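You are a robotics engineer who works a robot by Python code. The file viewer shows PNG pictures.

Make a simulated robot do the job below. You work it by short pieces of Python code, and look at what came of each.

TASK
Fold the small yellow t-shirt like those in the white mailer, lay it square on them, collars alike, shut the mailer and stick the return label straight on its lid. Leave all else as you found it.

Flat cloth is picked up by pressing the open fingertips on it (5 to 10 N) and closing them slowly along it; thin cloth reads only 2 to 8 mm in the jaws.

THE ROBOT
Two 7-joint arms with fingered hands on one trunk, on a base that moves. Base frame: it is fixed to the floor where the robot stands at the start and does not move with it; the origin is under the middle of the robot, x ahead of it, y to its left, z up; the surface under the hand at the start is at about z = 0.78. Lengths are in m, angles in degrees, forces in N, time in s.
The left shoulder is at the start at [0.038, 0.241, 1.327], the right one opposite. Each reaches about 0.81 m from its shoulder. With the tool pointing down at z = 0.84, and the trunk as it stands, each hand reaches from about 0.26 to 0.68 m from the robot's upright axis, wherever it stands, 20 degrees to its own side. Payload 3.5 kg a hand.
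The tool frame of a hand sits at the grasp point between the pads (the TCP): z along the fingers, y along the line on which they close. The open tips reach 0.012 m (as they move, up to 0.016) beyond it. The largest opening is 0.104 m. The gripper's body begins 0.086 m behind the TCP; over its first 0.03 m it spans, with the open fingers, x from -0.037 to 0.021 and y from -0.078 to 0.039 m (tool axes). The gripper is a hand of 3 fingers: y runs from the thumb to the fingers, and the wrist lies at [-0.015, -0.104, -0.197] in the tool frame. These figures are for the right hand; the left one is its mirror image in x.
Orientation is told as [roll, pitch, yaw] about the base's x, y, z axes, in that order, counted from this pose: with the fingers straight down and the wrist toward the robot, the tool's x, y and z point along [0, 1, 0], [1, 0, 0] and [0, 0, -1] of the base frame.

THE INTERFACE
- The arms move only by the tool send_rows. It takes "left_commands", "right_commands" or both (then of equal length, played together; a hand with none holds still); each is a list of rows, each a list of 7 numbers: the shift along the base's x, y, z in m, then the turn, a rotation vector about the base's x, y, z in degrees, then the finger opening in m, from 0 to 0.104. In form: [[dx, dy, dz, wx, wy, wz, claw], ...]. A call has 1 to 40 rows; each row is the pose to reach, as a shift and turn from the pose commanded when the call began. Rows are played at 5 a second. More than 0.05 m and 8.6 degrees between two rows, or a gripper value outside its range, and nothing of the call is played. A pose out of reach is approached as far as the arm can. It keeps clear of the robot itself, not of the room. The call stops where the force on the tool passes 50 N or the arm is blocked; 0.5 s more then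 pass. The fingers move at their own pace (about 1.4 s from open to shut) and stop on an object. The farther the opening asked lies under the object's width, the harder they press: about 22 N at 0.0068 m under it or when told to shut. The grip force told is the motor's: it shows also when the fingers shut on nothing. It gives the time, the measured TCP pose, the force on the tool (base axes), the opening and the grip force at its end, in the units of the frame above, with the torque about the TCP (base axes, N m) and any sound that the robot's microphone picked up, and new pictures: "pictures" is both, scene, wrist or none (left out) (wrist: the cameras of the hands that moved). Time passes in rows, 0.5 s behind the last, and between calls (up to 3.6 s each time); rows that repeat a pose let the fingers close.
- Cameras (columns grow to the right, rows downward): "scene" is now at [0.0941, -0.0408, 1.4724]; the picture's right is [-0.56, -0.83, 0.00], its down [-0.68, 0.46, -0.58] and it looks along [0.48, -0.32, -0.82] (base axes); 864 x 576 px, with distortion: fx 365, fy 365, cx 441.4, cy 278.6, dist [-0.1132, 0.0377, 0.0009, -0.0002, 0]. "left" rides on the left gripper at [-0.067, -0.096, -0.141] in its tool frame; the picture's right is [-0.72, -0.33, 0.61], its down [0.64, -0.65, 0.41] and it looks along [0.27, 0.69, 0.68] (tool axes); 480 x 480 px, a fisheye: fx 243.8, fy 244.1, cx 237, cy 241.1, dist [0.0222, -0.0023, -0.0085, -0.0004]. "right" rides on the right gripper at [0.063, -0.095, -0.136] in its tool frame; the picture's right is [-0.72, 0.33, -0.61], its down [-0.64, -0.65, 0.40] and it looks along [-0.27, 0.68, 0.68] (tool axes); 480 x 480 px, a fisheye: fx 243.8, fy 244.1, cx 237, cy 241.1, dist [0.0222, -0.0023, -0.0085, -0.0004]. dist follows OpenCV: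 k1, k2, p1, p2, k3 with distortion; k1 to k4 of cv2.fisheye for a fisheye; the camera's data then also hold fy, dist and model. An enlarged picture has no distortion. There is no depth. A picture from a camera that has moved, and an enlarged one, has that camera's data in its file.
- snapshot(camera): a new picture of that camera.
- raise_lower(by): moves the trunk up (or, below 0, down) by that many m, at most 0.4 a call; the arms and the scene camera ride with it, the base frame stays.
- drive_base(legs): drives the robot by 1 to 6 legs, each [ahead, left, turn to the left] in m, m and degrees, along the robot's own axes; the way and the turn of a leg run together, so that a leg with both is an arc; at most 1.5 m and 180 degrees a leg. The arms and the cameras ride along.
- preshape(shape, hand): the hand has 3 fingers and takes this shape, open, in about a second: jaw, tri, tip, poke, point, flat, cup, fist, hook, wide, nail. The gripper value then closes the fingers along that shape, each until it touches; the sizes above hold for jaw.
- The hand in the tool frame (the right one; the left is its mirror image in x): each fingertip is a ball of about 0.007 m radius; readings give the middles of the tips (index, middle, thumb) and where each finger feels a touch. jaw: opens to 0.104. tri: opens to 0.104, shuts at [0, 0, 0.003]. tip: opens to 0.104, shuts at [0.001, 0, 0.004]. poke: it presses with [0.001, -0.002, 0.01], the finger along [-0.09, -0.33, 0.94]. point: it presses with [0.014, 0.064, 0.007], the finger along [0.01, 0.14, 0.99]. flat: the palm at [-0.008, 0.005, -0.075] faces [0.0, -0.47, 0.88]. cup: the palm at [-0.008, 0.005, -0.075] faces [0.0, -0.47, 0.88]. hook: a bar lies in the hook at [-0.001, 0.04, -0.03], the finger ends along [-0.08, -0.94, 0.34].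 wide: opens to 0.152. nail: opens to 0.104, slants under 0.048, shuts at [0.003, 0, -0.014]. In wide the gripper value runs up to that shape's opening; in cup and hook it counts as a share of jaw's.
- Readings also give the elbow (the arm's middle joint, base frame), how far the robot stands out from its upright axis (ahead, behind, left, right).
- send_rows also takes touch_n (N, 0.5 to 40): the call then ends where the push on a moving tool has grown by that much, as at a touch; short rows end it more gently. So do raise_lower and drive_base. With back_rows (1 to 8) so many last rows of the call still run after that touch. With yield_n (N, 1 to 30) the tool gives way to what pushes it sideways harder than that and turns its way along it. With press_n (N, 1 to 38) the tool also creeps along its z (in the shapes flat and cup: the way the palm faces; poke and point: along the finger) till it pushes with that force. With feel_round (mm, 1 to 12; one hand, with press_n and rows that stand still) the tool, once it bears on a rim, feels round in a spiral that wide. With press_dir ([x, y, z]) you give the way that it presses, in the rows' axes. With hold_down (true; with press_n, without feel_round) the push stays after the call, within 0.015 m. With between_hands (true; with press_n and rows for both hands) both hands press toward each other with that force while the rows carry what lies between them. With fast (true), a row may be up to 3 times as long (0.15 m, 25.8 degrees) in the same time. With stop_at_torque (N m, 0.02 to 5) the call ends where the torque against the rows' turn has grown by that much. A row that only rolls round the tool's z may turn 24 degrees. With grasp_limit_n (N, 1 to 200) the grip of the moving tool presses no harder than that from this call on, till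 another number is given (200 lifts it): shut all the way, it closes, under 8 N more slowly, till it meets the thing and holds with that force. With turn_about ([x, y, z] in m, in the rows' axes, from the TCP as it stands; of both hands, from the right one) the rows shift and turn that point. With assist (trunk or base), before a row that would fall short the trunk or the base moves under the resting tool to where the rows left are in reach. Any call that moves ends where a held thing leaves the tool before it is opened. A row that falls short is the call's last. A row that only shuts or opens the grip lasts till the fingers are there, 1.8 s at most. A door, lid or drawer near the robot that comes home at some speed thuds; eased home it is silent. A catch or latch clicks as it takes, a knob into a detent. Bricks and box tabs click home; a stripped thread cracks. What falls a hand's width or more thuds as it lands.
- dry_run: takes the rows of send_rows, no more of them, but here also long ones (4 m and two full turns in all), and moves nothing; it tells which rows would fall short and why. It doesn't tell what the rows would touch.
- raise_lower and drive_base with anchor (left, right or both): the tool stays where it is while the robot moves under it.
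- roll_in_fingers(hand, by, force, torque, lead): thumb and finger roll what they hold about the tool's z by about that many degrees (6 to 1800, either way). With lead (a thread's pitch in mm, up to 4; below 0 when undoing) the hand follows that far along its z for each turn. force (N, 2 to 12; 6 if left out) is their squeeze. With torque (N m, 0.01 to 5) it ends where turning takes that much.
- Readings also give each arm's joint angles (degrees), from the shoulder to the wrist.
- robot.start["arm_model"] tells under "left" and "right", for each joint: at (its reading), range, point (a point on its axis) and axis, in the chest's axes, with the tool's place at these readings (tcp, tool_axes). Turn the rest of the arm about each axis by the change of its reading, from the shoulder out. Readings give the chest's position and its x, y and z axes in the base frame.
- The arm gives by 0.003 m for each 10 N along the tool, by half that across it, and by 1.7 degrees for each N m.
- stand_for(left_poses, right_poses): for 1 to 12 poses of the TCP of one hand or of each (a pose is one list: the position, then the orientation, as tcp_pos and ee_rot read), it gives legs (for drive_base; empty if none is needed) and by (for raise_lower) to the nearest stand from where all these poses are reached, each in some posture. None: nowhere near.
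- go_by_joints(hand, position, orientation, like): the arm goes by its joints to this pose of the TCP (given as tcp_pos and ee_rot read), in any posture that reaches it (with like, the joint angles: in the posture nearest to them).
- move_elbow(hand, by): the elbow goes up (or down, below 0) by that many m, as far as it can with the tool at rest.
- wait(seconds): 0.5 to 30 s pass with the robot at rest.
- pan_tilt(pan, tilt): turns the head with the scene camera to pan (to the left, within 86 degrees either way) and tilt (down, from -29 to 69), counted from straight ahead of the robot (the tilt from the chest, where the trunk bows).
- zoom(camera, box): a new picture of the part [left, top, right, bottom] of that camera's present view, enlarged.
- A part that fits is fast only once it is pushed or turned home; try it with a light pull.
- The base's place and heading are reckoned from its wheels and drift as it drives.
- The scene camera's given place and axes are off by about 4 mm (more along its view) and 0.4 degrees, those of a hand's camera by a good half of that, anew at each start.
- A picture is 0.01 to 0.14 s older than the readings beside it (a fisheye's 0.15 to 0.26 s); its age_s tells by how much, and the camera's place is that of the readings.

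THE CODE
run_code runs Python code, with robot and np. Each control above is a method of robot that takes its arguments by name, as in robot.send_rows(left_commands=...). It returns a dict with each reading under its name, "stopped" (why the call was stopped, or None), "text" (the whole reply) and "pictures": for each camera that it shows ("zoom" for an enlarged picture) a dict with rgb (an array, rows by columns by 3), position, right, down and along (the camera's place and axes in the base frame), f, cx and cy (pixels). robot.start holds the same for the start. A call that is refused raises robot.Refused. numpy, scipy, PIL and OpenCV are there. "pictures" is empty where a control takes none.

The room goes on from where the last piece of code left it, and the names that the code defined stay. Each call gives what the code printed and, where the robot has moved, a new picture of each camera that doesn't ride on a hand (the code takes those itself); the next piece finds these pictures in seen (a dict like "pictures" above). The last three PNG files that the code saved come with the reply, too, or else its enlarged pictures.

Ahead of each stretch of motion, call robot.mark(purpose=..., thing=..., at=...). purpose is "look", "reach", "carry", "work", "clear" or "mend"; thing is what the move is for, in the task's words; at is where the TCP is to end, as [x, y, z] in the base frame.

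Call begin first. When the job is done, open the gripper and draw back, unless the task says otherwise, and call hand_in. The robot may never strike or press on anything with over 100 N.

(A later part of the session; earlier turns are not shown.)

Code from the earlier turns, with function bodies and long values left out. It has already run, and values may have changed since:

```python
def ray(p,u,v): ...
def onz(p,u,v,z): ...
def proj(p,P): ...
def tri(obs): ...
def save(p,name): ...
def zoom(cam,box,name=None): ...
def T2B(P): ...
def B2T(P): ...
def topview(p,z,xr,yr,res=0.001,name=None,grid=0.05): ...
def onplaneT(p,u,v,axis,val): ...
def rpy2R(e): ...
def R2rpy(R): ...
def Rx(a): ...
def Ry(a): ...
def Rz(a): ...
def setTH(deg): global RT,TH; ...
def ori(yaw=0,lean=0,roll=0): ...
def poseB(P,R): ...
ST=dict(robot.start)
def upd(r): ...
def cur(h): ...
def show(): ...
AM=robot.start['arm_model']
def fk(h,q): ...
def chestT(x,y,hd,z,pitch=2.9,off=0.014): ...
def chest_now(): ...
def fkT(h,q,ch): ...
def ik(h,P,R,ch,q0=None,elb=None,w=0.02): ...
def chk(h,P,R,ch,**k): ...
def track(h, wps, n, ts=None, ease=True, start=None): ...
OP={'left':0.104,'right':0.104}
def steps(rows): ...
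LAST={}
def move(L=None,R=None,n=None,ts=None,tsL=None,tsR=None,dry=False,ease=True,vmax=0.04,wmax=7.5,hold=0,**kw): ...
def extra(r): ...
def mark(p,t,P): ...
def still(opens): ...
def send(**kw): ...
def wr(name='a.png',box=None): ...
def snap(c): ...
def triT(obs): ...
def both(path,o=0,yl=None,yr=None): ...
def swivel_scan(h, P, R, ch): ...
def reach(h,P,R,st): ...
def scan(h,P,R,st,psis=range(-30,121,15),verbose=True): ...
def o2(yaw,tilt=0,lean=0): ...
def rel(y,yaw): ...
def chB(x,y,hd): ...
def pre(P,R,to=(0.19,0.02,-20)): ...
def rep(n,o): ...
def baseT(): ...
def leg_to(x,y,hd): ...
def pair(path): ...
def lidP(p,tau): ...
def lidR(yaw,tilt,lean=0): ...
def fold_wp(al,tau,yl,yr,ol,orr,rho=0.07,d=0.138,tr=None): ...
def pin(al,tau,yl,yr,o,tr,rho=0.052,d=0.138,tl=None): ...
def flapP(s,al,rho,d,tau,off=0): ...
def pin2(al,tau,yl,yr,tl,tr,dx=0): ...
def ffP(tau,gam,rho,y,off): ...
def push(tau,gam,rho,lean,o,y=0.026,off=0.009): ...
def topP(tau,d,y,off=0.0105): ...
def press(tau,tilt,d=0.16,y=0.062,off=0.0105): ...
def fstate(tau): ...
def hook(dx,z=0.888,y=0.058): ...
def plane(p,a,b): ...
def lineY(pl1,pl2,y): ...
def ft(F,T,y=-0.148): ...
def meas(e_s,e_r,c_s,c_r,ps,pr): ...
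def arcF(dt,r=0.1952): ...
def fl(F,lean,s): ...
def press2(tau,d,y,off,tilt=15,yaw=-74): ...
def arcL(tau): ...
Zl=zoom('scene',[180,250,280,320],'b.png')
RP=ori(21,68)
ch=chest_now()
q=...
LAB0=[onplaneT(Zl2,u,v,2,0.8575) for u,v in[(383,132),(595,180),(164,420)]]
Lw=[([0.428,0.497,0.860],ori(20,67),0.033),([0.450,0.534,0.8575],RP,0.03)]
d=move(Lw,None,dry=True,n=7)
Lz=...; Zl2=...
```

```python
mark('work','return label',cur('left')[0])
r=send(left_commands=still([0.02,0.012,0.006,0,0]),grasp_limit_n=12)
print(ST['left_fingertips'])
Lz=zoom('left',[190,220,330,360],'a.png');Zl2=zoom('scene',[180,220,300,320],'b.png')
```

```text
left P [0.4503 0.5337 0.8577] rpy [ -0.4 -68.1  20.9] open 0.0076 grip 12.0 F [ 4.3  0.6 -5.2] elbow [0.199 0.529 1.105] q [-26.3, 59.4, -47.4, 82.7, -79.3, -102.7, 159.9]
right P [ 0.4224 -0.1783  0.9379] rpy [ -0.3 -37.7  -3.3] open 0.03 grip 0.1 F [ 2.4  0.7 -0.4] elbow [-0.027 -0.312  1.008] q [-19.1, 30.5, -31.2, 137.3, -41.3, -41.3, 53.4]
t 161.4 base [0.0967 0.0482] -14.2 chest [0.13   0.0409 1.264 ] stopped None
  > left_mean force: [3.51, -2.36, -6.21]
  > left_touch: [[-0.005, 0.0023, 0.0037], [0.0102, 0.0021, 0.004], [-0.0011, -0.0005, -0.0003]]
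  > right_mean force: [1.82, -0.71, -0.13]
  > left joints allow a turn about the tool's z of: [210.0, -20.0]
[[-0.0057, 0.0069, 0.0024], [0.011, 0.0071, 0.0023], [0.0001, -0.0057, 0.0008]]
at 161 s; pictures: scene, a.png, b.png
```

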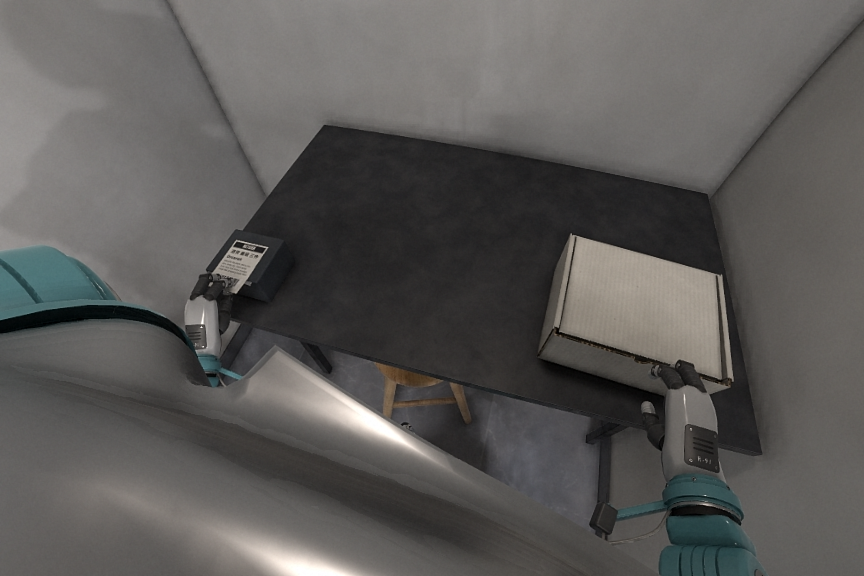

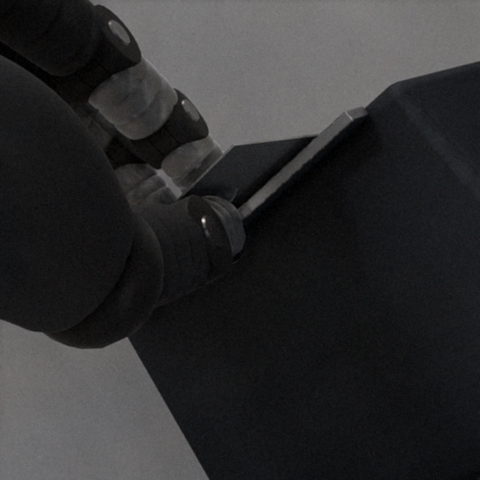

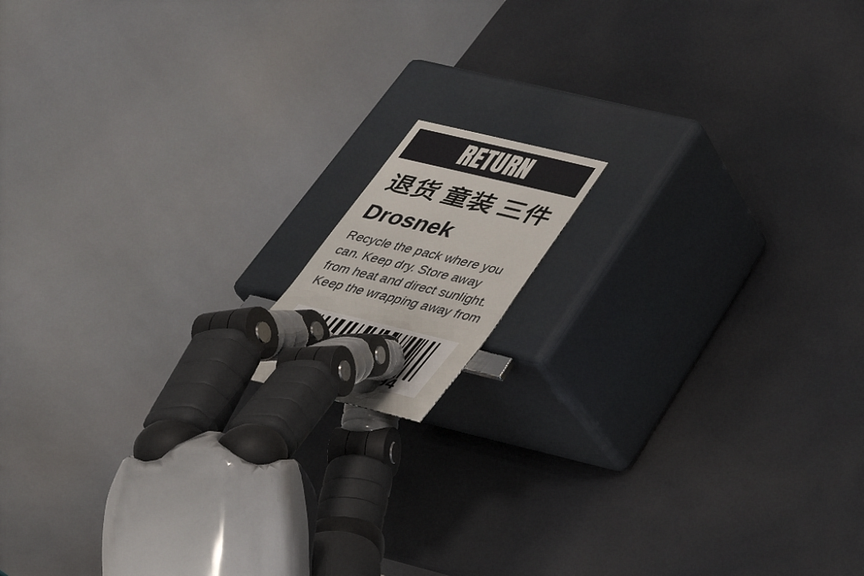

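```python
print(cur('left'),cur('right'),OP)
S=snap('scene')
```

```text
(array([0.4503, 0.5337, 0.8577]), array([[-0.3507,  0.3484,  0.8693],
       [ 0.9365,  0.1331,  0.3245],
       [-0.0026,  0.9278, -0.373 ]])) (array([ 0.4224, -0.1783,  0.9379]), array([[ 0.0608,  0.7899,  0.6102],
       [ 0.9981, -0.0455, -0.0404],
       [-0.0041,  0.6115, -0.7912]])) {'left': 0.0, 'right': 0.029999999999999995}
at 161 s; pictures: none, as the robot has not moved
```

```python
save(S,'s.png')
wr('w.png')
print(proj(S,T2B(np.array([[0.45,0.54,0.857],[0.6,-0.19,0.9]]))))
uv=proj(S,T2B(np.array([0.49,0.54,0.857])))[0]
Z=zoom('scene',[uv[0]-75,uv[1]-50,uv[0]+75,uv[1]+50],'z.png')
show()
```

```text
[[225.0795 284.8112]
 [645.684  298.1687]]
left P [0.4503 0.5337 0.8577] rpy [ -0.4 -68.1  20.9] open 0.0076 grip 12.0 F [ 4.3  0.6 -5.2] elbow [0.199 0.529 1.105] q [-26.3, 59.4, -47.4, 82.7, -79.3, -102.7, 159.9]
right P [ 0.4224 -0.1783  0.9379] rpy [ -0.3 -37.7  -3.3] open 0.03 grip 0.1 F [ 2.4  0.7 -0.4] elbow [-0.027 -0.312  1.008] q [-19.1, 30.5, -31.2, 137.3, -41.3, -41.3, 53.4]
t 161.4 base [0.0967 0.0482] -14.2 chest [0.13   0.0409 1.264 ] stopped None
at 161 s; pictures: s.png, w.png, z.png
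```

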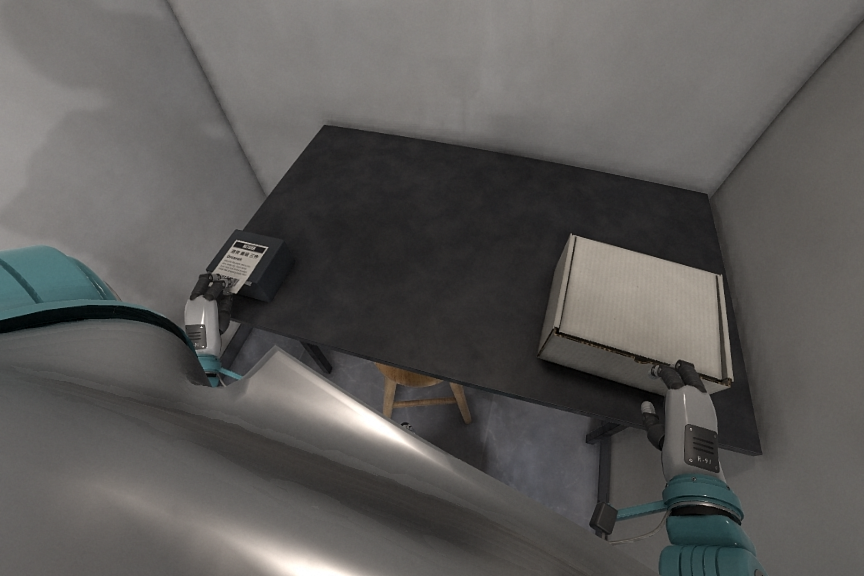

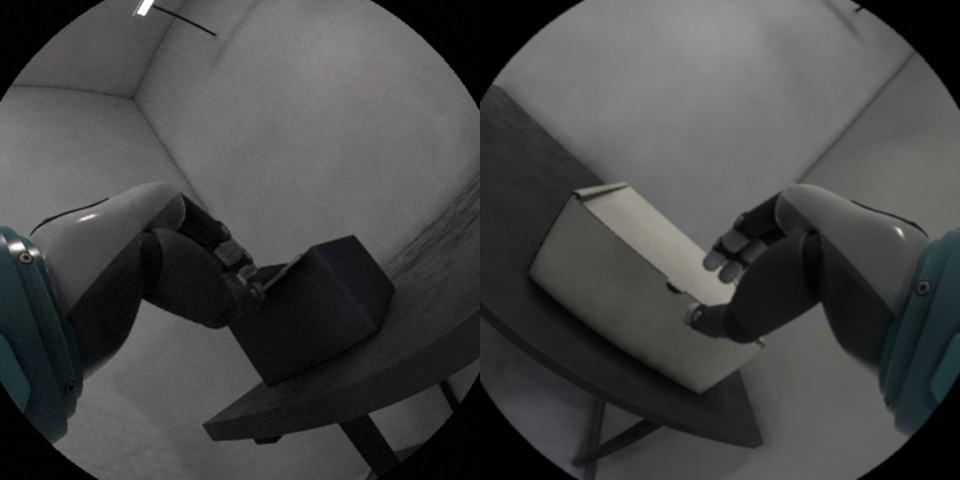

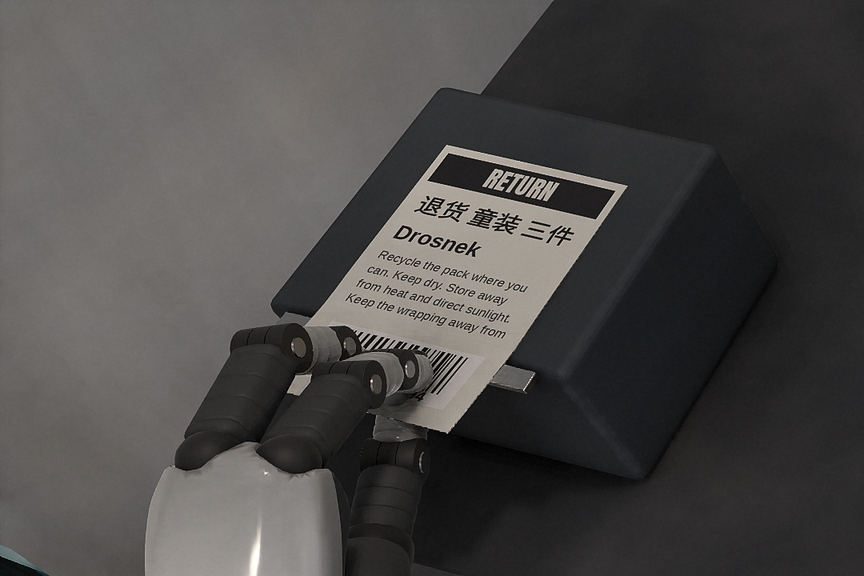

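```python
P0,R0=cur('left')
Lw=[(P0+[0.002,0,0.03],R0,0.0),(P0+[0.008,0,0.075],R0,0.0)]
d=move(L=Lw,dry=True,vmax=0.012)
if 'every row' in d['text']:
    mark('work','return label',Lw[-1][0])
    r=move(L=Lw,vmax=0.012,touch_n=7)
    S=snap('scene')
    uv=proj(S,T2B(np.array([0.49,0.54,0.89])))[0]
    Z=zoom('scene',[uv[0]-90,uv[1]-60,uv[0]+90,uv[1]+60],'z.png')
    ZL=snap('left');save(ZL,'l.png')
```

```text
8 rows every row is in reach
left fingertips at the last pose, as now bent (base frame): [[0.702, 0.067, 0.937], [0.708, 0.082, 0.939], [0.698, 0.074, 0.926]]
8 rows
left P [0.4584 0.5337 0.9319] rpy [ -0.4 -68.   20.9] open 0.004 grip 8.1 F [-0.3  0.4 -0.3] elbow [0.208 0.559 1.172] q [-45.8, 70.8, -30.2, 102.5, -77.1, -104.6, 153.6]
right P [ 0.4225 -0.1782  0.938 ] rpy [ -0.3 -37.7  -3.3] open 0.03 grip 0.1 F [ 2.4  0.7 -0.5] elbow [-0.027 -0.312  1.008] q [-19.1, 30.5, -31.2, 137.2, -41.3, -41.3, 53.4]
t 164.8 base [0.0967 0.0482] -14.2 chest [0.1301 0.041  1.2642] stopped None
  > left_touch: [[-0.0027, 0.0003, 0.0028], [0.0094, 0.0007, 0.0014], [-0.0007, 0.0001, 0.0016]]
  > left joints allow a turn about the tool's z of: [240.0, -220.0]
at 165 s; pictures: scene, z.png, l.png
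```

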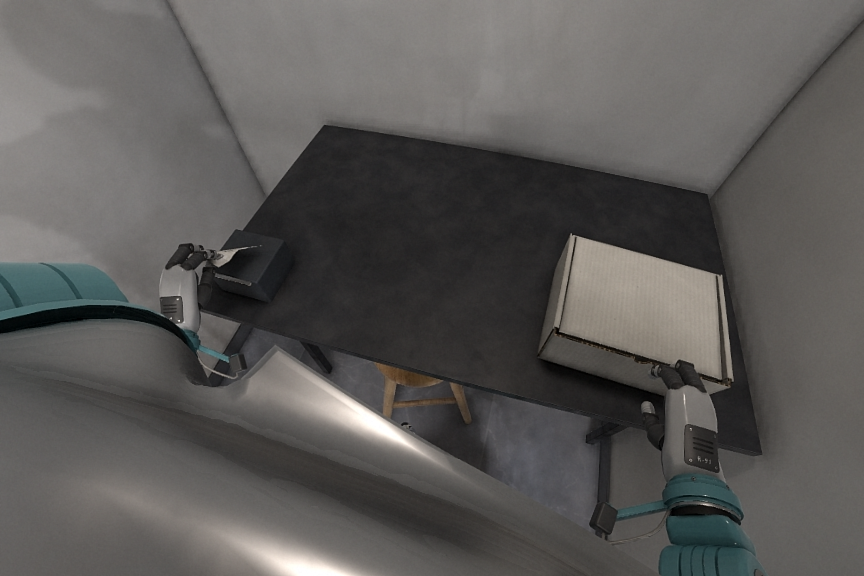

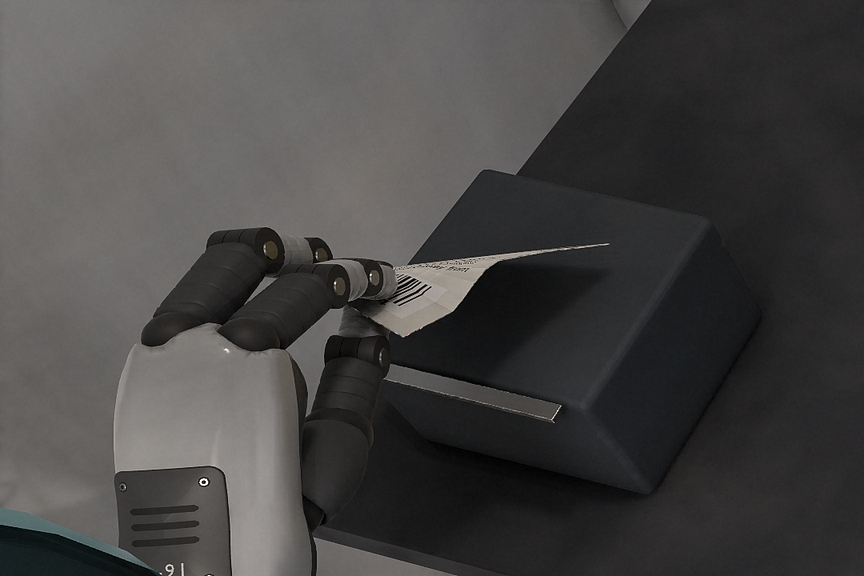

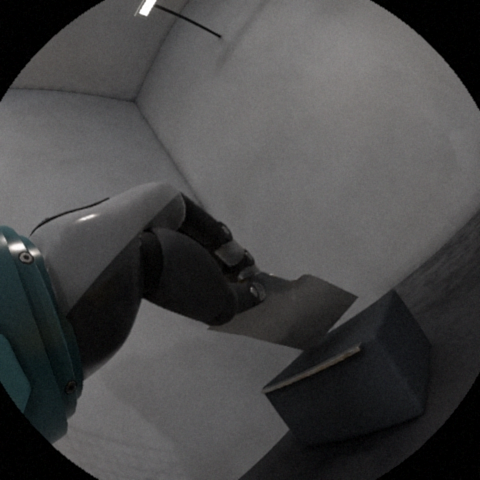

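```python
ZL=zoom('left',[190,220,380,380],'l.png')
uv=proj(S,T2B(np.array([0.49,0.53,0.905])))[0]
Z=zoom('scene',[uv[0]-54,uv[1]-36,uv[0]+54,uv[1]+36],'z.png')
ZR=snap('right')
print(proj(ZR,T2B(np.array([0.49,0.53,0.905]))))
print(ZL['rgb'].shape,Z['rgb'].shape)
print(LAST['r']['text'])
```

```text
[[-36.7613  32.9333]]
(480, 480, 3) (576, 864, 3)
time_s: 164.8
left_tcp_pos: [0.6998, 0.0728, 0.9319]
left_ee_rot: [-0.4, -68.0, -22.5]
left_wrist_force: [0.1, 0.5, -0.3]
left_torque: [-0.01, -0.03, -0.08]
left_opening: 0.004
left_finger_force: 8.1
left_shape: jaw
left_fingertips: [[-0.0061, 0.0041, 0.003], [0.0105, 0.0063, 0.0025], [0.0005, -0.0053, 0.0008]]
left_touch: [[-0.0027, 0.0003, 0.0028], [0.0094, 0.0007, 0.0014], [-0.0007, 0.0001, 0.0016]]
left_joint angles: [-45.8, 70.8, -30.2, 102.5, -77.1, -104.6, 153.6]
left_elbow: [0.535, 0.263, 1.172]
right_tcp_pos: [0.1845, -0.4198, 0.938]
right_ee_rot: [-0.3, -37.7, -46.7]
right_wrist_force: [2.2, -1.1, -0.5]
right_torque: [0.0, 0.07, -0.06]
right_opening: 0.03
right_finger_force: 0.1
right_shape: jaw
right_fingertips: [[0.0059, 0.0225, 0.004], [-0.011, 0.022, 0.0041], [0.0, -0.023, 0.0032]]
right_joint angles: [-19.1, 30.5, -31.2, 137.2, -41.3, -41.3, 53.4]
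right_elbow: [-0.234, -0.208, 1.008]
left joints allow a turn about the tool's z of: [240.0, -220.0]
trunk travel left (down, up): [-0.359, 0.395]
robot x, y, heading: [0.1034, -0.0314, -57.6]
stands out: [0.41, 0.24, 0.59, 0.45]
chest position: [0.1227, -0.0596, 1.2642]
chest axes: [[0.5339, -0.8412, -0.0856], [0.8443, 0.5359, 0.0], [0.0459, -0.0722, 0.9963]]
head pan, tilt: [30.0, 56.1]
at 165 s; pictures: l.png, z.png
```

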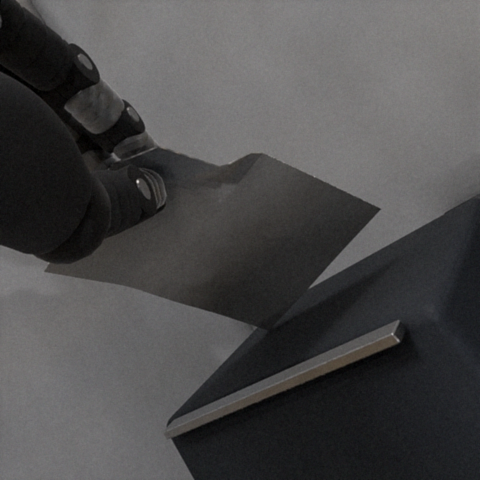

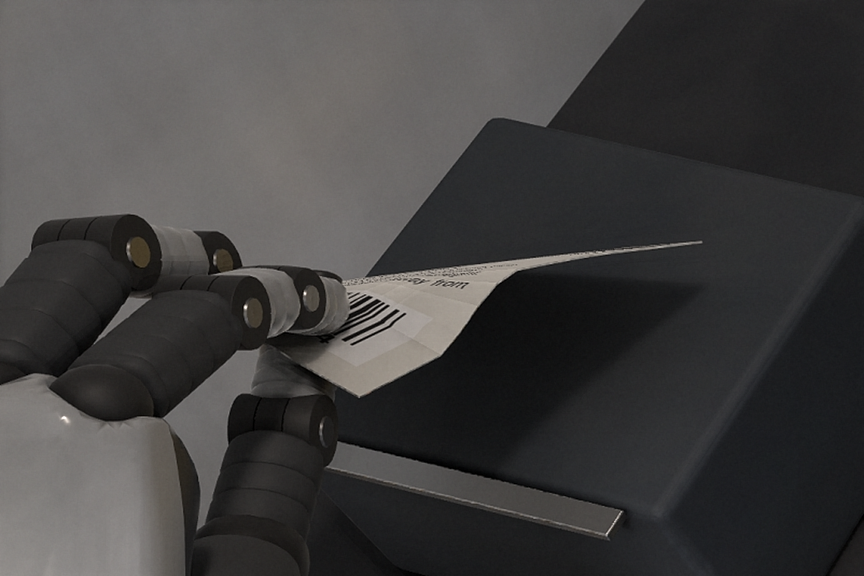

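```python
P0,R0=cur('left')
pts={}
for nm,a,b in [('FR',(703,242),(380,209)),('NR',(359,397),(157,147)),('R1',(441,356),(222,167)),('R2',(498,284),(258,153))]:
    X,res=triT([(Z,*a),(ZL,*b)]);pts[nm]=X
    print(nm,X,res,'tool',R0.T@(X-P0))
print(np.linalg.norm(pts['NR']-pts['R1']),np.linalg.norm(pts['R2']-pts['R1']),np.linalg.norm(pts['FR']-pts['R2']))
# far-left: on ray, 0.076 from FR
o=B2T(ZL['position'])
for nm,uv,ref in [('FL',(268,331),'FR'),('NL',(45,271),'NR')]:
    d=B2T(ray(ZL,*uv));d/=np.linalg.norm(d)
    b=d@(o-pts[ref]);c=(o-pts[ref])@(o-pts[ref])-0.076**2
    for s in(-1,1):
        t=-b+s*np.sqrt(max(b*b-c,0));X=o+t*d
        print(nm,X,proj(Z,T2B(X)),'tool',R0.T@(X-P0))
```

```text
FR [0.5398 0.5042 0.8766] [0.0001 0.0001] tool [-0.056  -0.0267  0.0819]
NR [0.4466 0.5071 0.9309] [0.0009 0.0009] tool [-0.0208 -0.0086 -0.0185]
R1 [0.4684 0.5075 0.9179] [0.0016 0.0016] tool [-0.028  -0.013   0.0054]
R2 [0.4909 0.507  0.9173] [0.0022 0.0022] tool [-0.0364 -0.0057  0.025 ]
0.02533286588548197 0.02252742625472075 0.06371173081652333
FL [0.4678 0.5276 0.8707] [[471.6617 453.7787]] tool [-0.0088 -0.0543  0.029 ]
FL [0.5302 0.5775 0.8588] [[468.8934 252.7694]] tool [ 0.016  -0.0368  0.1039]
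NL [0.3774 0.485  0.9088] [[309.9214 729.8576]] tool [-0.0172 -0.0563 -0.0775]
NL [0.4457 0.583  0.9266] [[ 85.1838 337.6808]] tool [ 0.0506 -0.0028  0.0069]
at 165 s; pictures: none, as the robot has not moved
```

```python
for j in robot.start['arm_model']['left']['joints'] if 'joints' in robot.start['arm_model']['left'] else []: print(j['range'])
print(chest_now(),baseT())
```

```text
(array([0.1301, 0.041 , 1.2642]), array([[ 0.9659,  0.2452,  0.083 ],
       [-0.2444,  0.9695, -0.0209],
       [-0.0856,  0.    ,  0.9963]])) (np.float64(0.0967023688176578), np.float64(0.0482304039486887), np.float64(-14.200000000000003))
at 165 s; pictures: none, as the robot has not moved
```

```python
print(AM['left']['range'],AM['right']['range'])
LC=np.array([0.598,-0.188,0.895]);u=Rz(-3.7)@[1,0,0];v=Rz(-3.7)@[0,1,0]
PLf=LC-u*0.036-v*0.011+[0,0,0.028]
PLh=LC-u*0.018-v*0.011+[0,0,0.085]
PLo=LC-u*0.085-v*0.011+[0,0,0.05]
print(PLf,PLh)
for st in [(0.0967,0.0482,-28,1.264),(0.11,-0.03,-14.2,1.264),(0.12,-0.05,-10,1.264),(0.11,-0.03,-20,1.264),(0.10,-0.05,-15,1.264),(0.13,-0.06,-5,1.264)]:
    print('=====',st)
    ch=chestT(*st,pitch=4.9,off=0.034)
    scan('left',PLf,ori(16.3,50),ch)
    scan('left',PLh,ori(16.3,66),ch)
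    scan('right',LC+u*0.035,ori(45,15),ch)
```

```text
[[-66.0, 170.0], [-23.0, 147.0], [-147.0, 147.0], [2.0, 144.0], [-164.0, 164.0], [-115.0, 115.0], [-172.0, 172.0]] [[-66.0, 170.0], [-23.0, 147.0], [-147.0, 147.0], [2.0, 144.0], [-164.0, 164.0], [-115.0, 115.0], [-172.0, 172.0]]
[ 0.5614 -0.1967  0.923 ] [ 0.5793 -0.1978  0.98  ]
===== (0.0967, 0.0482, -28, 1.264)
left [ 0.5614 -0.1967  0.923 ] d 0.57 wrist [ 0.35 -0.24  0.97] psi []
left [ 0.5793 -0.1978  0.98  ] d 0.58 wrist [ 0.36 -0.25  0.96] psi []
right [ 0.6329 -0.1903  0.895 ] d 0.56 wrist [ 0.54 -0.31  1.06] psi [-30, -15, 0, 15, 30, 45, 60, 75, 90, 105, 120]
     psi 15 elbow [ 0.26 -0.27  1.08] q [ 52.  -5. -24.  46.  59. -62. -63.]
===== (0.11, -0.03, -14.2, 1.264)
left [ 0.5614 -0.1967  0.923 ] d 0.54 wrist [ 0.35 -0.24  0.97] psi [15, 30, 45, 60]
     psi 15 elbow [0.32 0.03 1.02] q [  32.  -20.  -73.   58.  -66. -101.   96.]
left [ 0.5793 -0.1978  0.98  ] d 0.55 wrist [ 0.36 -0.25  0.96] psi [15, 30, 45, 60]
     psi 15 elbow [0.33 0.03 1.03] q [  35.  -20.  -75.   55.  -77. -103.   95.]
right [ 0.6329 -0.1903  0.895 ] d 0.48 wrist [ 0.54 -0.31  1.06] psi [-30, -15, 0, 15, 30, 45, 60, 75, 90, 105, 120]
     psi 15 elbow [ 0.26 -0.33  1.01] q [ 33.   5. -21.  81.  47. -65. -42.]
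===== (0.12, -0.05, -10, 1.264)
left [ 0.5614 -0.1967  0.923 ] d 0.53 wrist [ 0.35 -0.24  0.97] psi [0, 15, 30, 45, 60]
     psi 15 elbow [0.3  0.03 1.01] q [ 27. -20. -73.  61. -71. -98.  94.]
left [ 0.5793 -0.1978  0.98  ] d 0.54 wrist [ 0.36 -0.25  0.96] psi [15, 30, 45, 60]
     psi 15 elbow [0.32 0.03 1.02] q [  31.  -20.  -75.   58.  -82. -100.   93.]
right [ 0.6329 -0.1903  0.895 ] d 0.45 wrist [ 0.54 -0.31  1.06] psi [-30, -15, 0, 15, 30, 45, 60, 75, 90, 105, 120]
     psi 15 elbow [ 0.27 -0.35  1.  ] q [ 28.   7. -19.  89.  44. -66. -37.]
===== (0.11, -0.03, -20, 1.264)
left [ 0.5614 -0.1967  0.923 ] d 0.52 wrist [ 0.35 -0.24  0.97] psi [0, 15, 30, 45]
     psi 15 elbow [0.31 0.03 1.01] q [  27.  -17.  -64.   64.  -74. -100.   92.]
left [ 0.5793 -0.1978  0.98  ] d 0.53 wrist [ 0.36 -0.25  0.96] psi [0, 15, 30, 45]
     psi 15 elbow [0.32 0.03 1.01] q [ 28. -18. -62.  60. -90. -99.  92.]
right [ 0.6329 -0.1903  0.895 ] d 0.50 wrist [ 0.54 -0.31  1.06] psi [-30, -15, 0, 15, 30, 45, 60, 75, 90, 105, 120]
     psi 15 elbow [ 0.26 -0.33  1.02] q [ 38.  -0. -26.  72.  49. -63. -45.]
===== (0.1, -0.05, -15, 1.264)
left [ 0.5614 -0.1967  0.923 ] d 0.52 wrist [ 0.35 -0.24  0.97] psi [0, 15, 30, 45, 60]
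     psi 15 elbow [0.29 0.03 1.01] q [ 26. -17. -65.  64. -74. -96.  92.]
left [ 0.5793 -0.1978  0.98  ] d 0.53 wrist [ 0.36 -0.25  0.96] psi [0, 15, 30, 45, 60]
     psi 15 elbow [0.3  0.02 1.01] q [ 28. -18. -63.  60. -90. -95.  92.]
right [ 0.6329 -0.1903  0.895 ] d 0.49 wrist [ 0.54 -0.31  1.06] psi [-30, -15, 0, 15, 30, 45, 60, 75, 90, 105, 120]
     psi 15 elbow [ 0.26 -0.34  1.02] q [ 36.   2. -24.  77.  46. -63. -41.]
===== (0.13, -0.06, -5, 1.264)
left [ 0.5614 -0.1967  0.923 ] d 0.53 wrist [ 0.35 -0.24  0.97] psi [15, 30, 45, 60]
     psi 15 elbow [0.31 0.04 1.01] q [ 29. -20. -80.  63. -66. -99.  94.]
left [ 0.5793 -0.1978  0.98  ] d 0.54 wrist [ 0.36 -0.25  0.96] psi []
right [ 0.6329 -0.1903  0.895 ] d 0.43 wrist [ 0.54 -0.31  1.06] psi [-30, -15, 0, 15, 30, 45, 60, 75, 90, 105, 120]
     psi 15 elbow [ 0.27 -0.36  0.98] q [ 22.  10. -15.  98.  42. -67. -34.]
at 165 s; pictures: none, as the robot has not moved
```

```python
def eq(P,R,st):
    bx,by,bh=baseT();Q=Rz(bh-st[2])
    p=Q@(np.array(P,float)-[st[0],st[1],0])+[bx,by,0]
    return p,Q@R
for st in [(0.10,-0.05,-15),(0.11,-0.03,-22),(0.09,-0.05,-22),(0.10,-0.07,-25),(0.10,-0.04,-28),(0.08,-0.07,-18)]:
    print('=====',st)
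    ch=chestT(*st,1.264,pitch=4.9,off=0.034)
    print('R shoulder',np.round(ch[0]+ch[1]@np.array(AM['right']['point'][1]),3))
    scan('left',PLf,ori(16.3,48),ch)
    scan('left',PLh,ori(16.3,58),ch)
    a=eq(PLh+[0,0,0.03],ori(16.3,58),st);b=eq(PLh,ori(16.3,58),st);c=eq(PLf,ori(16.3,48),st);e=eq(PLo,ori(16.3,48),st)
    mid=(np.array([0.5,0.3,1.02]),ori(15,55),0)
    print(np.round(a[0],3))
    d=move(L=[mid,(*a,0),(*b,0),(*c,0),(*e,0)],n=40,dry=True)
```

```text
===== (0.1, -0.05, -15)
R shoulder [ 0.09  -0.296  1.262]
left [ 0.5614 -0.1967  0.923 ] d 0.52 wrist [ 0.35 -0.24  0.98] psi [0, 15, 30, 45, 60]
     psi 15 elbow [0.3  0.03 1.01] q [ 26. -17. -65.  66. -72. -96.  91.]
left [ 0.5793 -0.1978  0.98  ] d 0.51 wrist [ 0.36 -0.25  1.  ] psi [0, 15, 30, 45, 60]
     psi 15 elbow [0.3  0.03 1.01] q [ 28. -17. -63.  68. -82. -95.  86.]
[ 0.578 -0.093  1.01 ]
40 rows left hand would fall short: row 13, 14, 15, 28, 29, 30, 31, 32, 33, 34, 35, 36, 37, 38, 39, 40 (row 13: joint 4 at its end (1 is at the shoulder); short by 0.01 m and 0.0 degrees; no clear posture reaches the last pose from here; it does with the base -0.071 m ahead and -0.071 to the left; it does with the tool turned by [-2.0, 13.0, -8.0] degrees about the base axes; with assist the robot looks for a place from which the rows are in reach)
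left fingertips at the last pose, as now bent (base frame): [[0.312, -0.424, 0.947], [0.319, -0.409, 0.949], [0.307, -0.415, 0.941]]
===== (0.11, -0.03, -22)
R shoulder [ 0.07  -0.273  1.262]
left [ 0.5614 -0.1967  0.923 ] d 0.51 wrist [ 0.35 -0.24  0.98] psi [-15, 0, 15, 30, 45]
     psi 15 elbow [0.32 0.03 1.  ] q [  26.  -15.  -63.   68.  -73. -101.   90.]
left [ 0.5793 -0.1978  0.98  ] d 0.51 wrist [ 0.36 -0.25  1.  ] psi [-15, 0, 15, 30, 45]
     psi 15 elbow [0.33 0.03 1.01] q [  28.  -15.  -61.   70.  -83. -100.   85.]
[ 0.584 -0.054  1.01 ]
40 rows left hand would fall short: row 13, 14, 15, 16, 29, 30, 31, 32, 33, 34, 35, 36, 37, 38, 39, 40 (row 13: joint 4 at its end (1 is at the shoulder); short by 0.007 m and 0.0 degrees; no clear posture reaches the last pose from here; it does with the base -0.071 m ahead and -0.071 to the left; it does with the tool turned by [-10.0, -8.0, -8.0] degrees about the base axes; with assist the robot looks for a place from which the rows are in reach)
left fingertips at the last pose, as now bent (base frame): [[0.339, -0.406, 0.947], [0.344, -0.39, 0.949], [0.333, -0.397, 0.941]]
===== (0.09, -0.05, -22)
R shoulder [ 0.05  -0.293  1.262]
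left [ 0.5614 -0.1967  0.923 ] d 0.50 wrist [ 0.35 -0.24  0.98] psi [-15, 0, 15, 30, 45]
     psi 15 elbow [0.31 0.03 0.99] q [ 25. -11. -60.  72. -73. -99.  88.]
left [ 0.5793 -0.1978  0.98  ] d 0.50 wrist [ 0.36 -0.25  1.  ] psi [-15, 0, 15, 30, 45]
     psi 15 elbow [0.31 0.03 1.  ] q [ 27. -11. -58.  74. -83. -97.  84.]
[ 0.602 -0.032  1.01 ]
40 rows left hand would fall short: row 14, 15, 16 (row 14: joint 4 at its end (1 is at the shoulder); short by 0.022 m and 1.0 degrees; no clear posture reaches the last pose from here; it does with the base -0.071 m ahead and -0.071 to the left; it does with the tool turned by [-10.0, -8.0, -8.0] degrees about the base axes; with assist the robot looks for a place from which the rows are in reach)
left fingertips at the last pose, as now bent (base frame): [[0.366, -0.401, 0.947], [0.372, -0.386, 0.949], [0.361, -0.393, 0.941]]
===== (0.1, -0.07, -25)
R shoulder [ 0.047 -0.311  1.262]
left [ 0.5614 -0.1967  0.923 ] d 0.48 wrist [ 0.35 -0.24  0.98] psi [-30, -15, 0, 15, 30]
     psi 15 elbow [0.32 0.04 0.98] q [  22.   -5.  -60.   82.  -74. -102.   86.]
left [ 0.5793 -0.1978  0.98  ] d 0.47 wrist [ 0.36 -0.25  1.  ] psi [-15, 0, 15, 30, 45]
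     psi 15 elbow [0.33 0.03 0.98] q [ 23.  -6. -58.  84. -84. -99.  81.]
[0.591 0.012 1.01 ]
40 rows left hand would fall short: row 14, 15, 16 (row 14: joint 4 at its end (1 is at the shoulder); short by 0.017 m and 1.0 degrees; another posture of the arm reaches the last pose; with assist the robot looks for a place from which the rows are in reach)
left fingertips at the last pose, as now bent (base frame): [[0.388, -0.365, 0.947], [0.392, -0.349, 0.949], [0.382, -0.356, 0.941]]
===== (0.1, -0.04, -28)
R shoulder [ 0.035 -0.278  1.262]
left [ 0.5614 -0.1967  0.923 ] d 0.49 wrist [ 0.35 -0.24  0.98] psi [-15, 0, 15, 30]
     psi 15 elbow [0.33 0.04 0.99] q [  24.   -8.  -58.   77.  -73. -103.   88.]
left [ 0.5793 -0.1978  0.98  ] d 0.49 wrist [ 0.36 -0.25  1.  ] psi [-15, 0, 15, 30, 45]
     psi 15 elbow [0.33 0.03 0.99] q [  25.   -8.  -56.   79.  -84. -101.   82.]
[0.6   0.009 1.01 ]
40 rows left hand would fall short: row 14, 15, 16 (row 14: joint 4 at its end (1 is at the shoulder); short by 0.02 m and 1.0 degrees; no clear posture reaches the last pose from here; it does with the base -0.071 m ahead and -0.071 to the left; it does with the tool turned by [-9.0, -9.0, -8.0] degrees about the base axes; with assist the robot looks for a place from which the rows are in reach)
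left fingertips at the last pose, as now bent (base frame): [[0.39, -0.375, 0.947], [0.394, -0.36, 0.949], [0.383, -0.368, 0.941]]
===== (0.08, -0.07, -18)
R shoulder [ 0.057 -0.315  1.262]
left [ 0.5614 -0.1967  0.923 ] d 0.50 wrist [ 0.35 -0.24  0.98] psi [-15, 0, 15, 30, 45, 60]
     psi 15 elbow [0.29 0.03 0.99] q [ 25. -11. -60.  73. -73. -95.  88.]
left [ 0.5793 -0.1978  0.98  ] d 0.50 wrist [ 0.36 -0.25  1.  ] psi [-15, 0, 15, 30, 45, 60]
     psi 15 elbow [0.29 0.03 1.  ] q [ 26. -11. -58.  75. -83. -93.  84.]
[ 0.603 -0.046  1.01 ]
40 rows left hand would fall short: row 14, 15, 16 (row 14: joint 4 at its end (1 is at the shoulder); short by 0.022 m and 1.0 degrees; another posture of the arm reaches the last pose; with assist the robot looks for a place from which the rows are in reach)
left fingertips at the last pose, as now bent (base frame): [[0.36, -0.409, 0.947], [0.367, -0.395, 0.949], [0.355, -0.401, 0.941]]
at 165 s; pictures: scene
```

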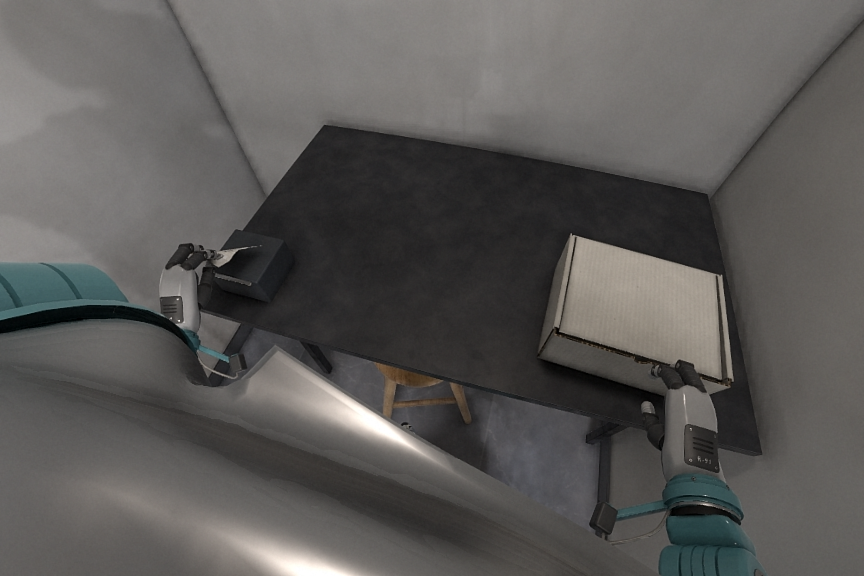

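```python
w=Rz(-93.7)@[1,0,0];wr_=Rz(-183.7)@[1,0,0]   # label's long axis, and its right side
PLf=LC-w*0.036+wr_*0.011+[0,0,0.028]
PLh=LC-w*0.015+wr_*0.011+[0,0,0.112]
print(PLf,PLh)
P0,R0=cur('left');PR0,RR0=cur('right')
Lw=[(P0+[0.015,-0.008,0.04],ori(19,66),0),((0.55,0.36,1.02),ori(-8,62),0),((0.60,0.08,1.03),ori(-50,62),0),(PLh,ori(-73.7,64),0)]
PRh=np.array([0.545,-0.285,0.965])
Rw=[(PR0+[0.0,0,0.002],RR0,0.03),((0.45,-0.215,0.965),ori(2,33),0.02),(PRh,ori(10,18),0.007)]
d=move(L=Lw,R=Rw,tsR=[0.1,0.45,1.0],dry=True)
ch=chest_now()
scan('left',PLh,ori(-73.7,64),ch);scan('left',PLf,ori(-73.7,48),ch)
o=scan('right',PRh,ori(10,18),ch)
for a in o: print(a[0],np.round(a[1],3))
```

```text
[ 0.5893 -0.1514  0.923 ] [ 0.588  -0.1723  1.007 ]
23 rows every row is in reach
left fingertips at the last pose, as now bent (base frame): [[0.301, -0.53, 1.011], [0.315, -0.537, 1.012], [0.309, -0.528, 1.002]]
right fingertips at the last pose, as now bent (base frame): [[0.222, -0.589, 0.968], [0.212, -0.603, 0.968], [0.182, -0.57, 0.955]]
left [ 0.588  -0.1723  1.007 ] d 0.48 wrist [0.54 0.05 1.  ] psi [-30, -15, 0, 15, 30, 45, 60, 75, 90, 105, 120]
     psi 15 elbow [0.33 0.24 0.99] q [ 26.   3. -31.  81. -69.  29.  87.]
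left [ 0.5893 -0.1514  0.923 ] d 0.49 wrist [0.54 0.06 0.98] psi [-30, -15, 0, 15, 30, 45, 60, 75, 90, 105, 120]
     psi 15 elbow [0.33 0.24 0.99] q [ 24.   3. -29.  78.  87. -33. -75.]
right [ 0.545 -0.285  0.965] d 0.36 wrist [ 0.39 -0.33  1.12] psi [-30, -15, 0, 15, 30, 45, 60, 75, 90, 105, 120]
     psi 15 elbow [ 0.15 -0.29  0.98] q [ 15.  14.   1. 116.  32. -73. -15.]
-30 [ 0.225 -0.137  0.998]
-15 [ 0.198 -0.179  0.98 ]
0 [ 0.172 -0.233  0.973]
15 [ 0.151 -0.288  0.98 ]
30 [ 0.137 -0.343  1.001]
45 [ 0.131 -0.392  1.035]
60 [ 0.134 -0.434  1.078]
75 [ 0.145 -0.464  1.129]
90 [ 0.164 -0.48   1.184]
105 [ 0.189 -0.483  1.238]
120 [ 0.218 -0.471  1.289]
at 165 s; pictures: scene
```

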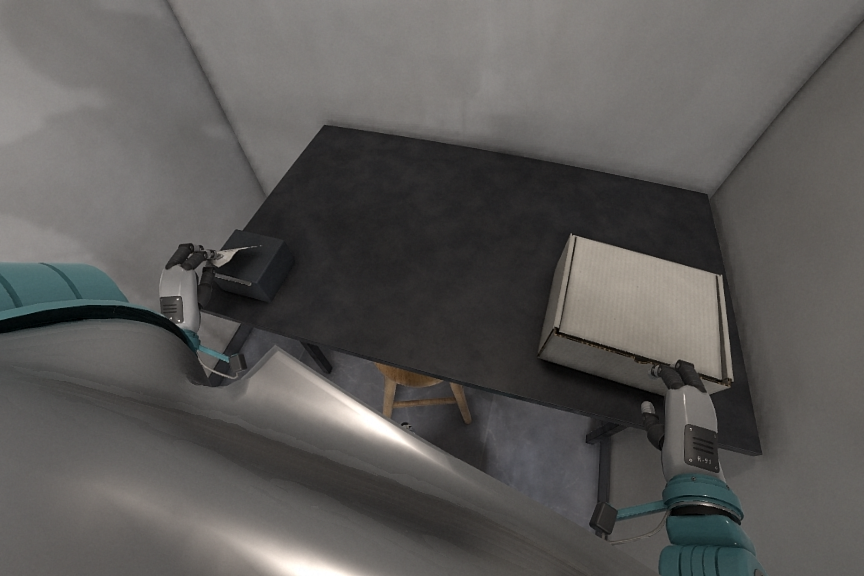

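```python
d=move(L=Lw+[(PLf,ori(-73.7,48),0),(PLf-w*0.05+[0,0,0.02],ori(-73.7,48),0)],n=40,dry=True)
if 'every row' in d['text']:
    mark('carry','return label',PLh)
    r=move(L=Lw,R=Rw,tsR=[0.1,0.45,1.0],vmax=0.04,wmax=6.5)
    S=snap('scene')
    uv=proj(S,T2B(np.array([0.595,-0.19,0.93])))[0]
    Z=zoom('scene',[uv[0]-135,uv[1]-90,uv[0]+135,uv[1]+90],'z.png')
    wr('w.png')
```

```text
40 rows every row is in reach
left fingertips at the last pose, as now bent (base frame): [[0.353, -0.483, 0.945], [0.367, -0.49, 0.947], [0.362, -0.478, 0.939]]
23 rows
left P [0.5685 0.2914 1.0253] rpy [  0.4 -62.2 -18.4] open 0.0007 grip 12.3 F [ 0.1 -0.1  2.7] elbow [0.278 0.56  1.217] q [-35.8, 84.8, -19.5, 128.9, -82.9, -68.8, 138.3]
right P [ 0.4445 -0.2068  0.9621] rpy [  0.6 -33.9   0.6] open 0.0155 grip 3.1 F [ 1.6  0.8 -0.3] elbow [ 0.01  -0.365  1.025] q [-10.1, 39.8, -26.6, 140.0, -17.5, -45.6, 46.3]
t 168.2 base [0.0968 0.0482] -14.2 chest [0.13   0.0408 1.2649] stopped stopped in row 12 (right hand): the arm was blocked (forearm on something outside); the commanded pose is now the measured one
  > left_touch: [[-0.004, 0.0022, 0.0025], [0.0097, 0.0002, 0.0017], [-0.0021, 0.0003, 0.0026]]
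  > left joints allow a turn about the tool's z of: [150.0, -70.0]
  > right joints allow a turn about the tool's z of: [50.0, -310.0]
  > the right forearm leant on something, up to 34 N
  > stops so far: 1
at 168 s; pictures: scene, z.png, w.png
```

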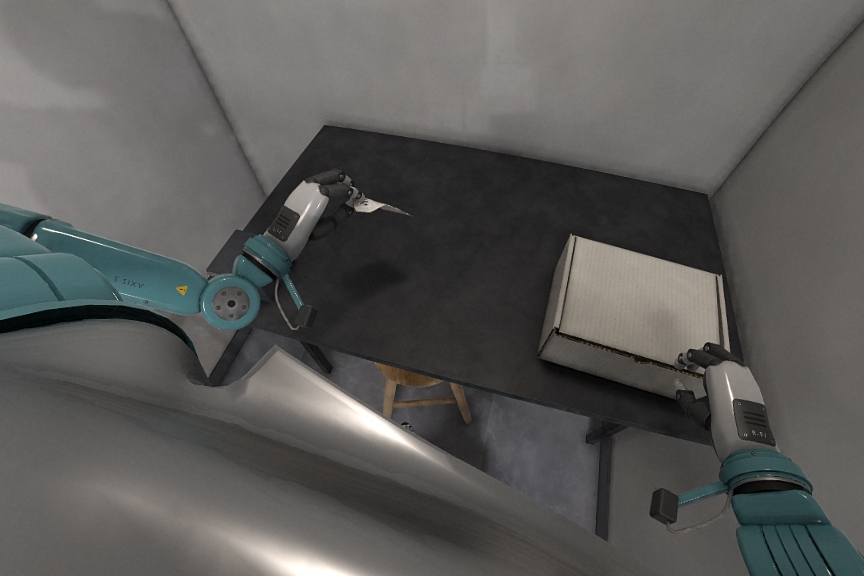

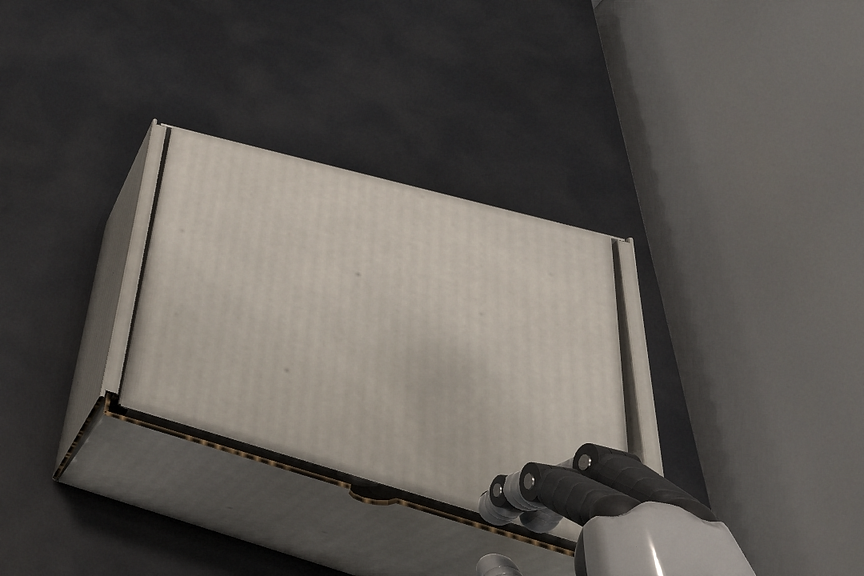

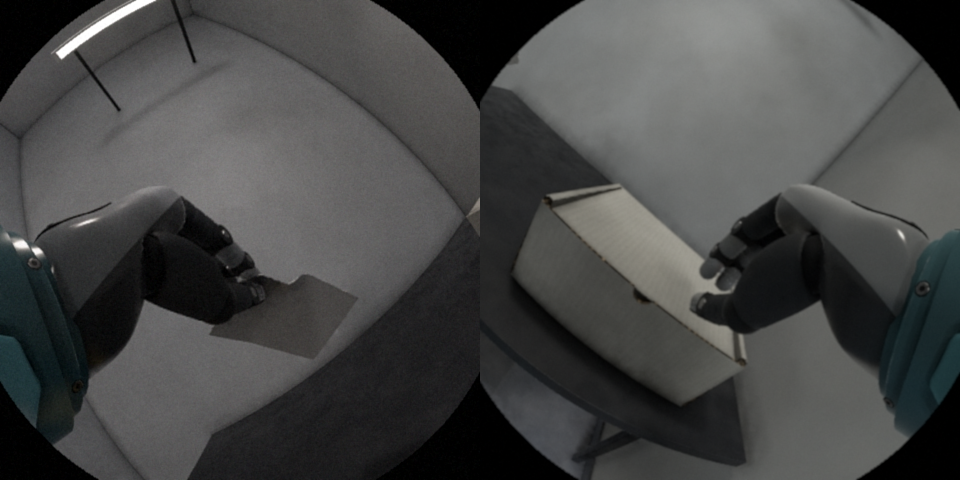

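```python
print(ST['stands out'])
PR,_=cur('right')
mark('mend','right arm off the wall',PR+[0.008,0.062,0])
r=upd(robot.drive_base(legs=[leg_to(0.105,0.11,-14.2)]));show();extra(r)
P0,R0=cur('left');PR0,RR0=cur('right')
Lw=[((0.595,0.09,1.03),ori(-50,62),0),(PLh,ori(-73.7,64),0)]
PRh=np.array([0.555,-0.27,0.965])
Rw=[((0.51,-0.19,0.968),ori(4,27),0.01),(PRh,ori(8,18),0.007)]
d=move(L=Lw,R=Rw,dry=True)
d=move(L=Lw+[(PLf,ori(-73.7,48),0),(PLf-w*0.05+[0,0,0.02],ori(-73.7,48),0)],n=40,dry=True)
ch=chest_now()
o=scan('right',PRh,ori(8,18),ch)
for a in o: print(a[0],np.round(a[1],3))
```

```text
[0.43, 0.24, 0.61, 0.5]
left P [0.5766 0.3542 1.0249] rpy [  0.3 -62.2 -18.3] open 0.0007 grip 8.1 F [-0.5  0.1  2.4] elbow [0.285 0.622 1.217] q [-35.8, 84.7, -19.6, 128.9, -82.9, -68.8, 138.2]
right P [ 0.4526 -0.144   0.9622] rpy [  0.6 -33.9   0.6] open 0.0198 grip 0.0 F [ 1.5 -0.8  0.8] elbow [ 0.017 -0.303  1.025] q [-10.2, 39.8, -26.6, 140.0, -17.5, -45.5, 46.4]
t 169.5 base [0.1049 0.1142] -14.4 chest [0.138  0.1037 1.265 ] stopped None
  > left_touch: [[-0.005, 0.0005, 0.0032], [0.0098, -0.0013, 0.0008], [-0.0022, -0.0004, 0.0031]]
  > stops so far: 1
17 rows every row is in reach
left fingertips at the last pose, as now bent (base frame): [[0.3, -0.53, 1.01], [0.316, -0.539, 1.011], [0.307, -0.528, 1.001]]
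right fingertips at the last pose, as now bent (base frame): [[0.234, -0.582, 0.966], [0.224, -0.596, 0.966], [0.205, -0.569, 0.958]]
40 rows every row is in reach
left fingertips at the last pose, as now bent (base frame): [[0.352, -0.482, 0.944], [0.367, -0.491, 0.945], [0.36, -0.478, 0.938]]
right [ 0.555 -0.27   0.965] d 0.37 wrist [ 0.4  -0.31  1.12] psi [-30, -15, 0, 15, 30, 45, 60, 75, 90, 105, 120]
     psi 15 elbow [ 0.16 -0.24  0.99] q [ 17.  16.   7. 111.  36. -72. -19.]
-30 [ 0.254 -0.096  1.007]
-15 [ 0.22  -0.138  0.986]
0 [ 0.189 -0.187  0.979]
15 [ 0.163 -0.238  0.986]
30 [ 0.143 -0.289  1.007]
45 [ 0.132 -0.336  1.039]
60 [ 0.129 -0.375  1.082]
75 [ 0.136 -0.405  1.132]
90 [ 0.151 -0.422  1.185]
105 [ 0.174 -0.427  1.238]
120 [ 0.203 -0.418  1.288]
at 169 s; pictures: scene
```

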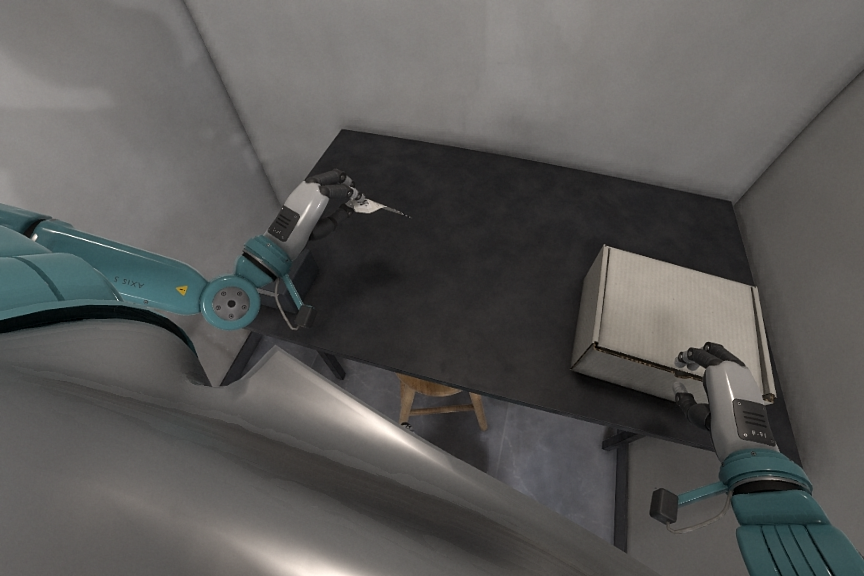

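```python
PRh=np.array([0.57,-0.28,0.965])
Rw=[((0.525,-0.19,0.968),ori(-4,23),0.01),(PRh,ori(-8,12),0.007)]
o=scan('right',PRh,ori(-8,12),ch,verbose=False)
print([(a[0],np.round(a[1][1],3)) for a in o])
d=move(L=Lw,R=Rw,dry=True,wmax=6.5)
if 'every row' in d['text']:
    mark('carry','return label',PLh)
    r=move(L=Lw,R=Rw,vmax=0.04,wmax=6.5)
    S=snap('scene')
    uv=proj(S,T2B(np.array([0.595,-0.19,0.93])))[0]
    Z=zoom('scene',[uv[0]-135,uv[1]-90,uv[0]+135,uv[1]+90],'z.png')
    wr('w.png')
```

```text
[(-30, np.float64(-0.084)), (-15, np.float64(-0.13)), (0, np.float64(-0.182)), (15, np.float64(-0.236)), (30, np.float64(-0.288)), (45, np.float64(-0.334)), (60, np.float64(-0.373)), (75, np.float64(-0.4)), (90, np.float64(-0.415)), (105, np.float64(-0.415)), (120, np.float64(-0.402))]
17 rows every row is in reach
left fingertips at the last pose, as now bent (base frame): [[0.3, -0.53, 1.01], [0.316, -0.539, 1.011], [0.307, -0.528, 1.001]]
right fingertips at the last pose, as now bent (base frame): [[0.236, -0.604, 0.964], [0.223, -0.615, 0.964], [0.211, -0.583, 0.959]]
17 rows
left P [ 0.5869 -0.1722  1.0071] rpy [ -0.1 -63.9 -73.7] open 0.0 grip 10.4 F [-0.4 -0.5  6. ] elbow [0.352 0.254 1.004] q [30.6, -4.9, -35.1, 71.0, -63.9, 25.2, 78.1]
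right P [ 0.5693 -0.2803  0.9653] rpy [ -0.2 -12.1  -8.1] open 0.0086 grip 0.2 F [ 0.8 -0.2  0.6] elbow [ 0.166 -0.349  1.061] q [28.9, 41.6, -26.0, 110.5, 26.5, -66.1, 29.8]
t 173.3 base [0.1049 0.1146] -14.4 chest [0.1374 0.1038 1.2655] stopped None
  > left_touch: [[-0.0032, -0.0001, 0.003], [0.0088, -0.0015, 0.0021], [-0.002, 0.0002, 0.0025]]
  > left joints allow a turn about the tool's z of: [270.0, -70.0]
  > right joints allow a turn about the tool's z of: [200.0, -190.0]
  > stops so far: 1
at 173 s; pictures: scene, z.png, w.png
```

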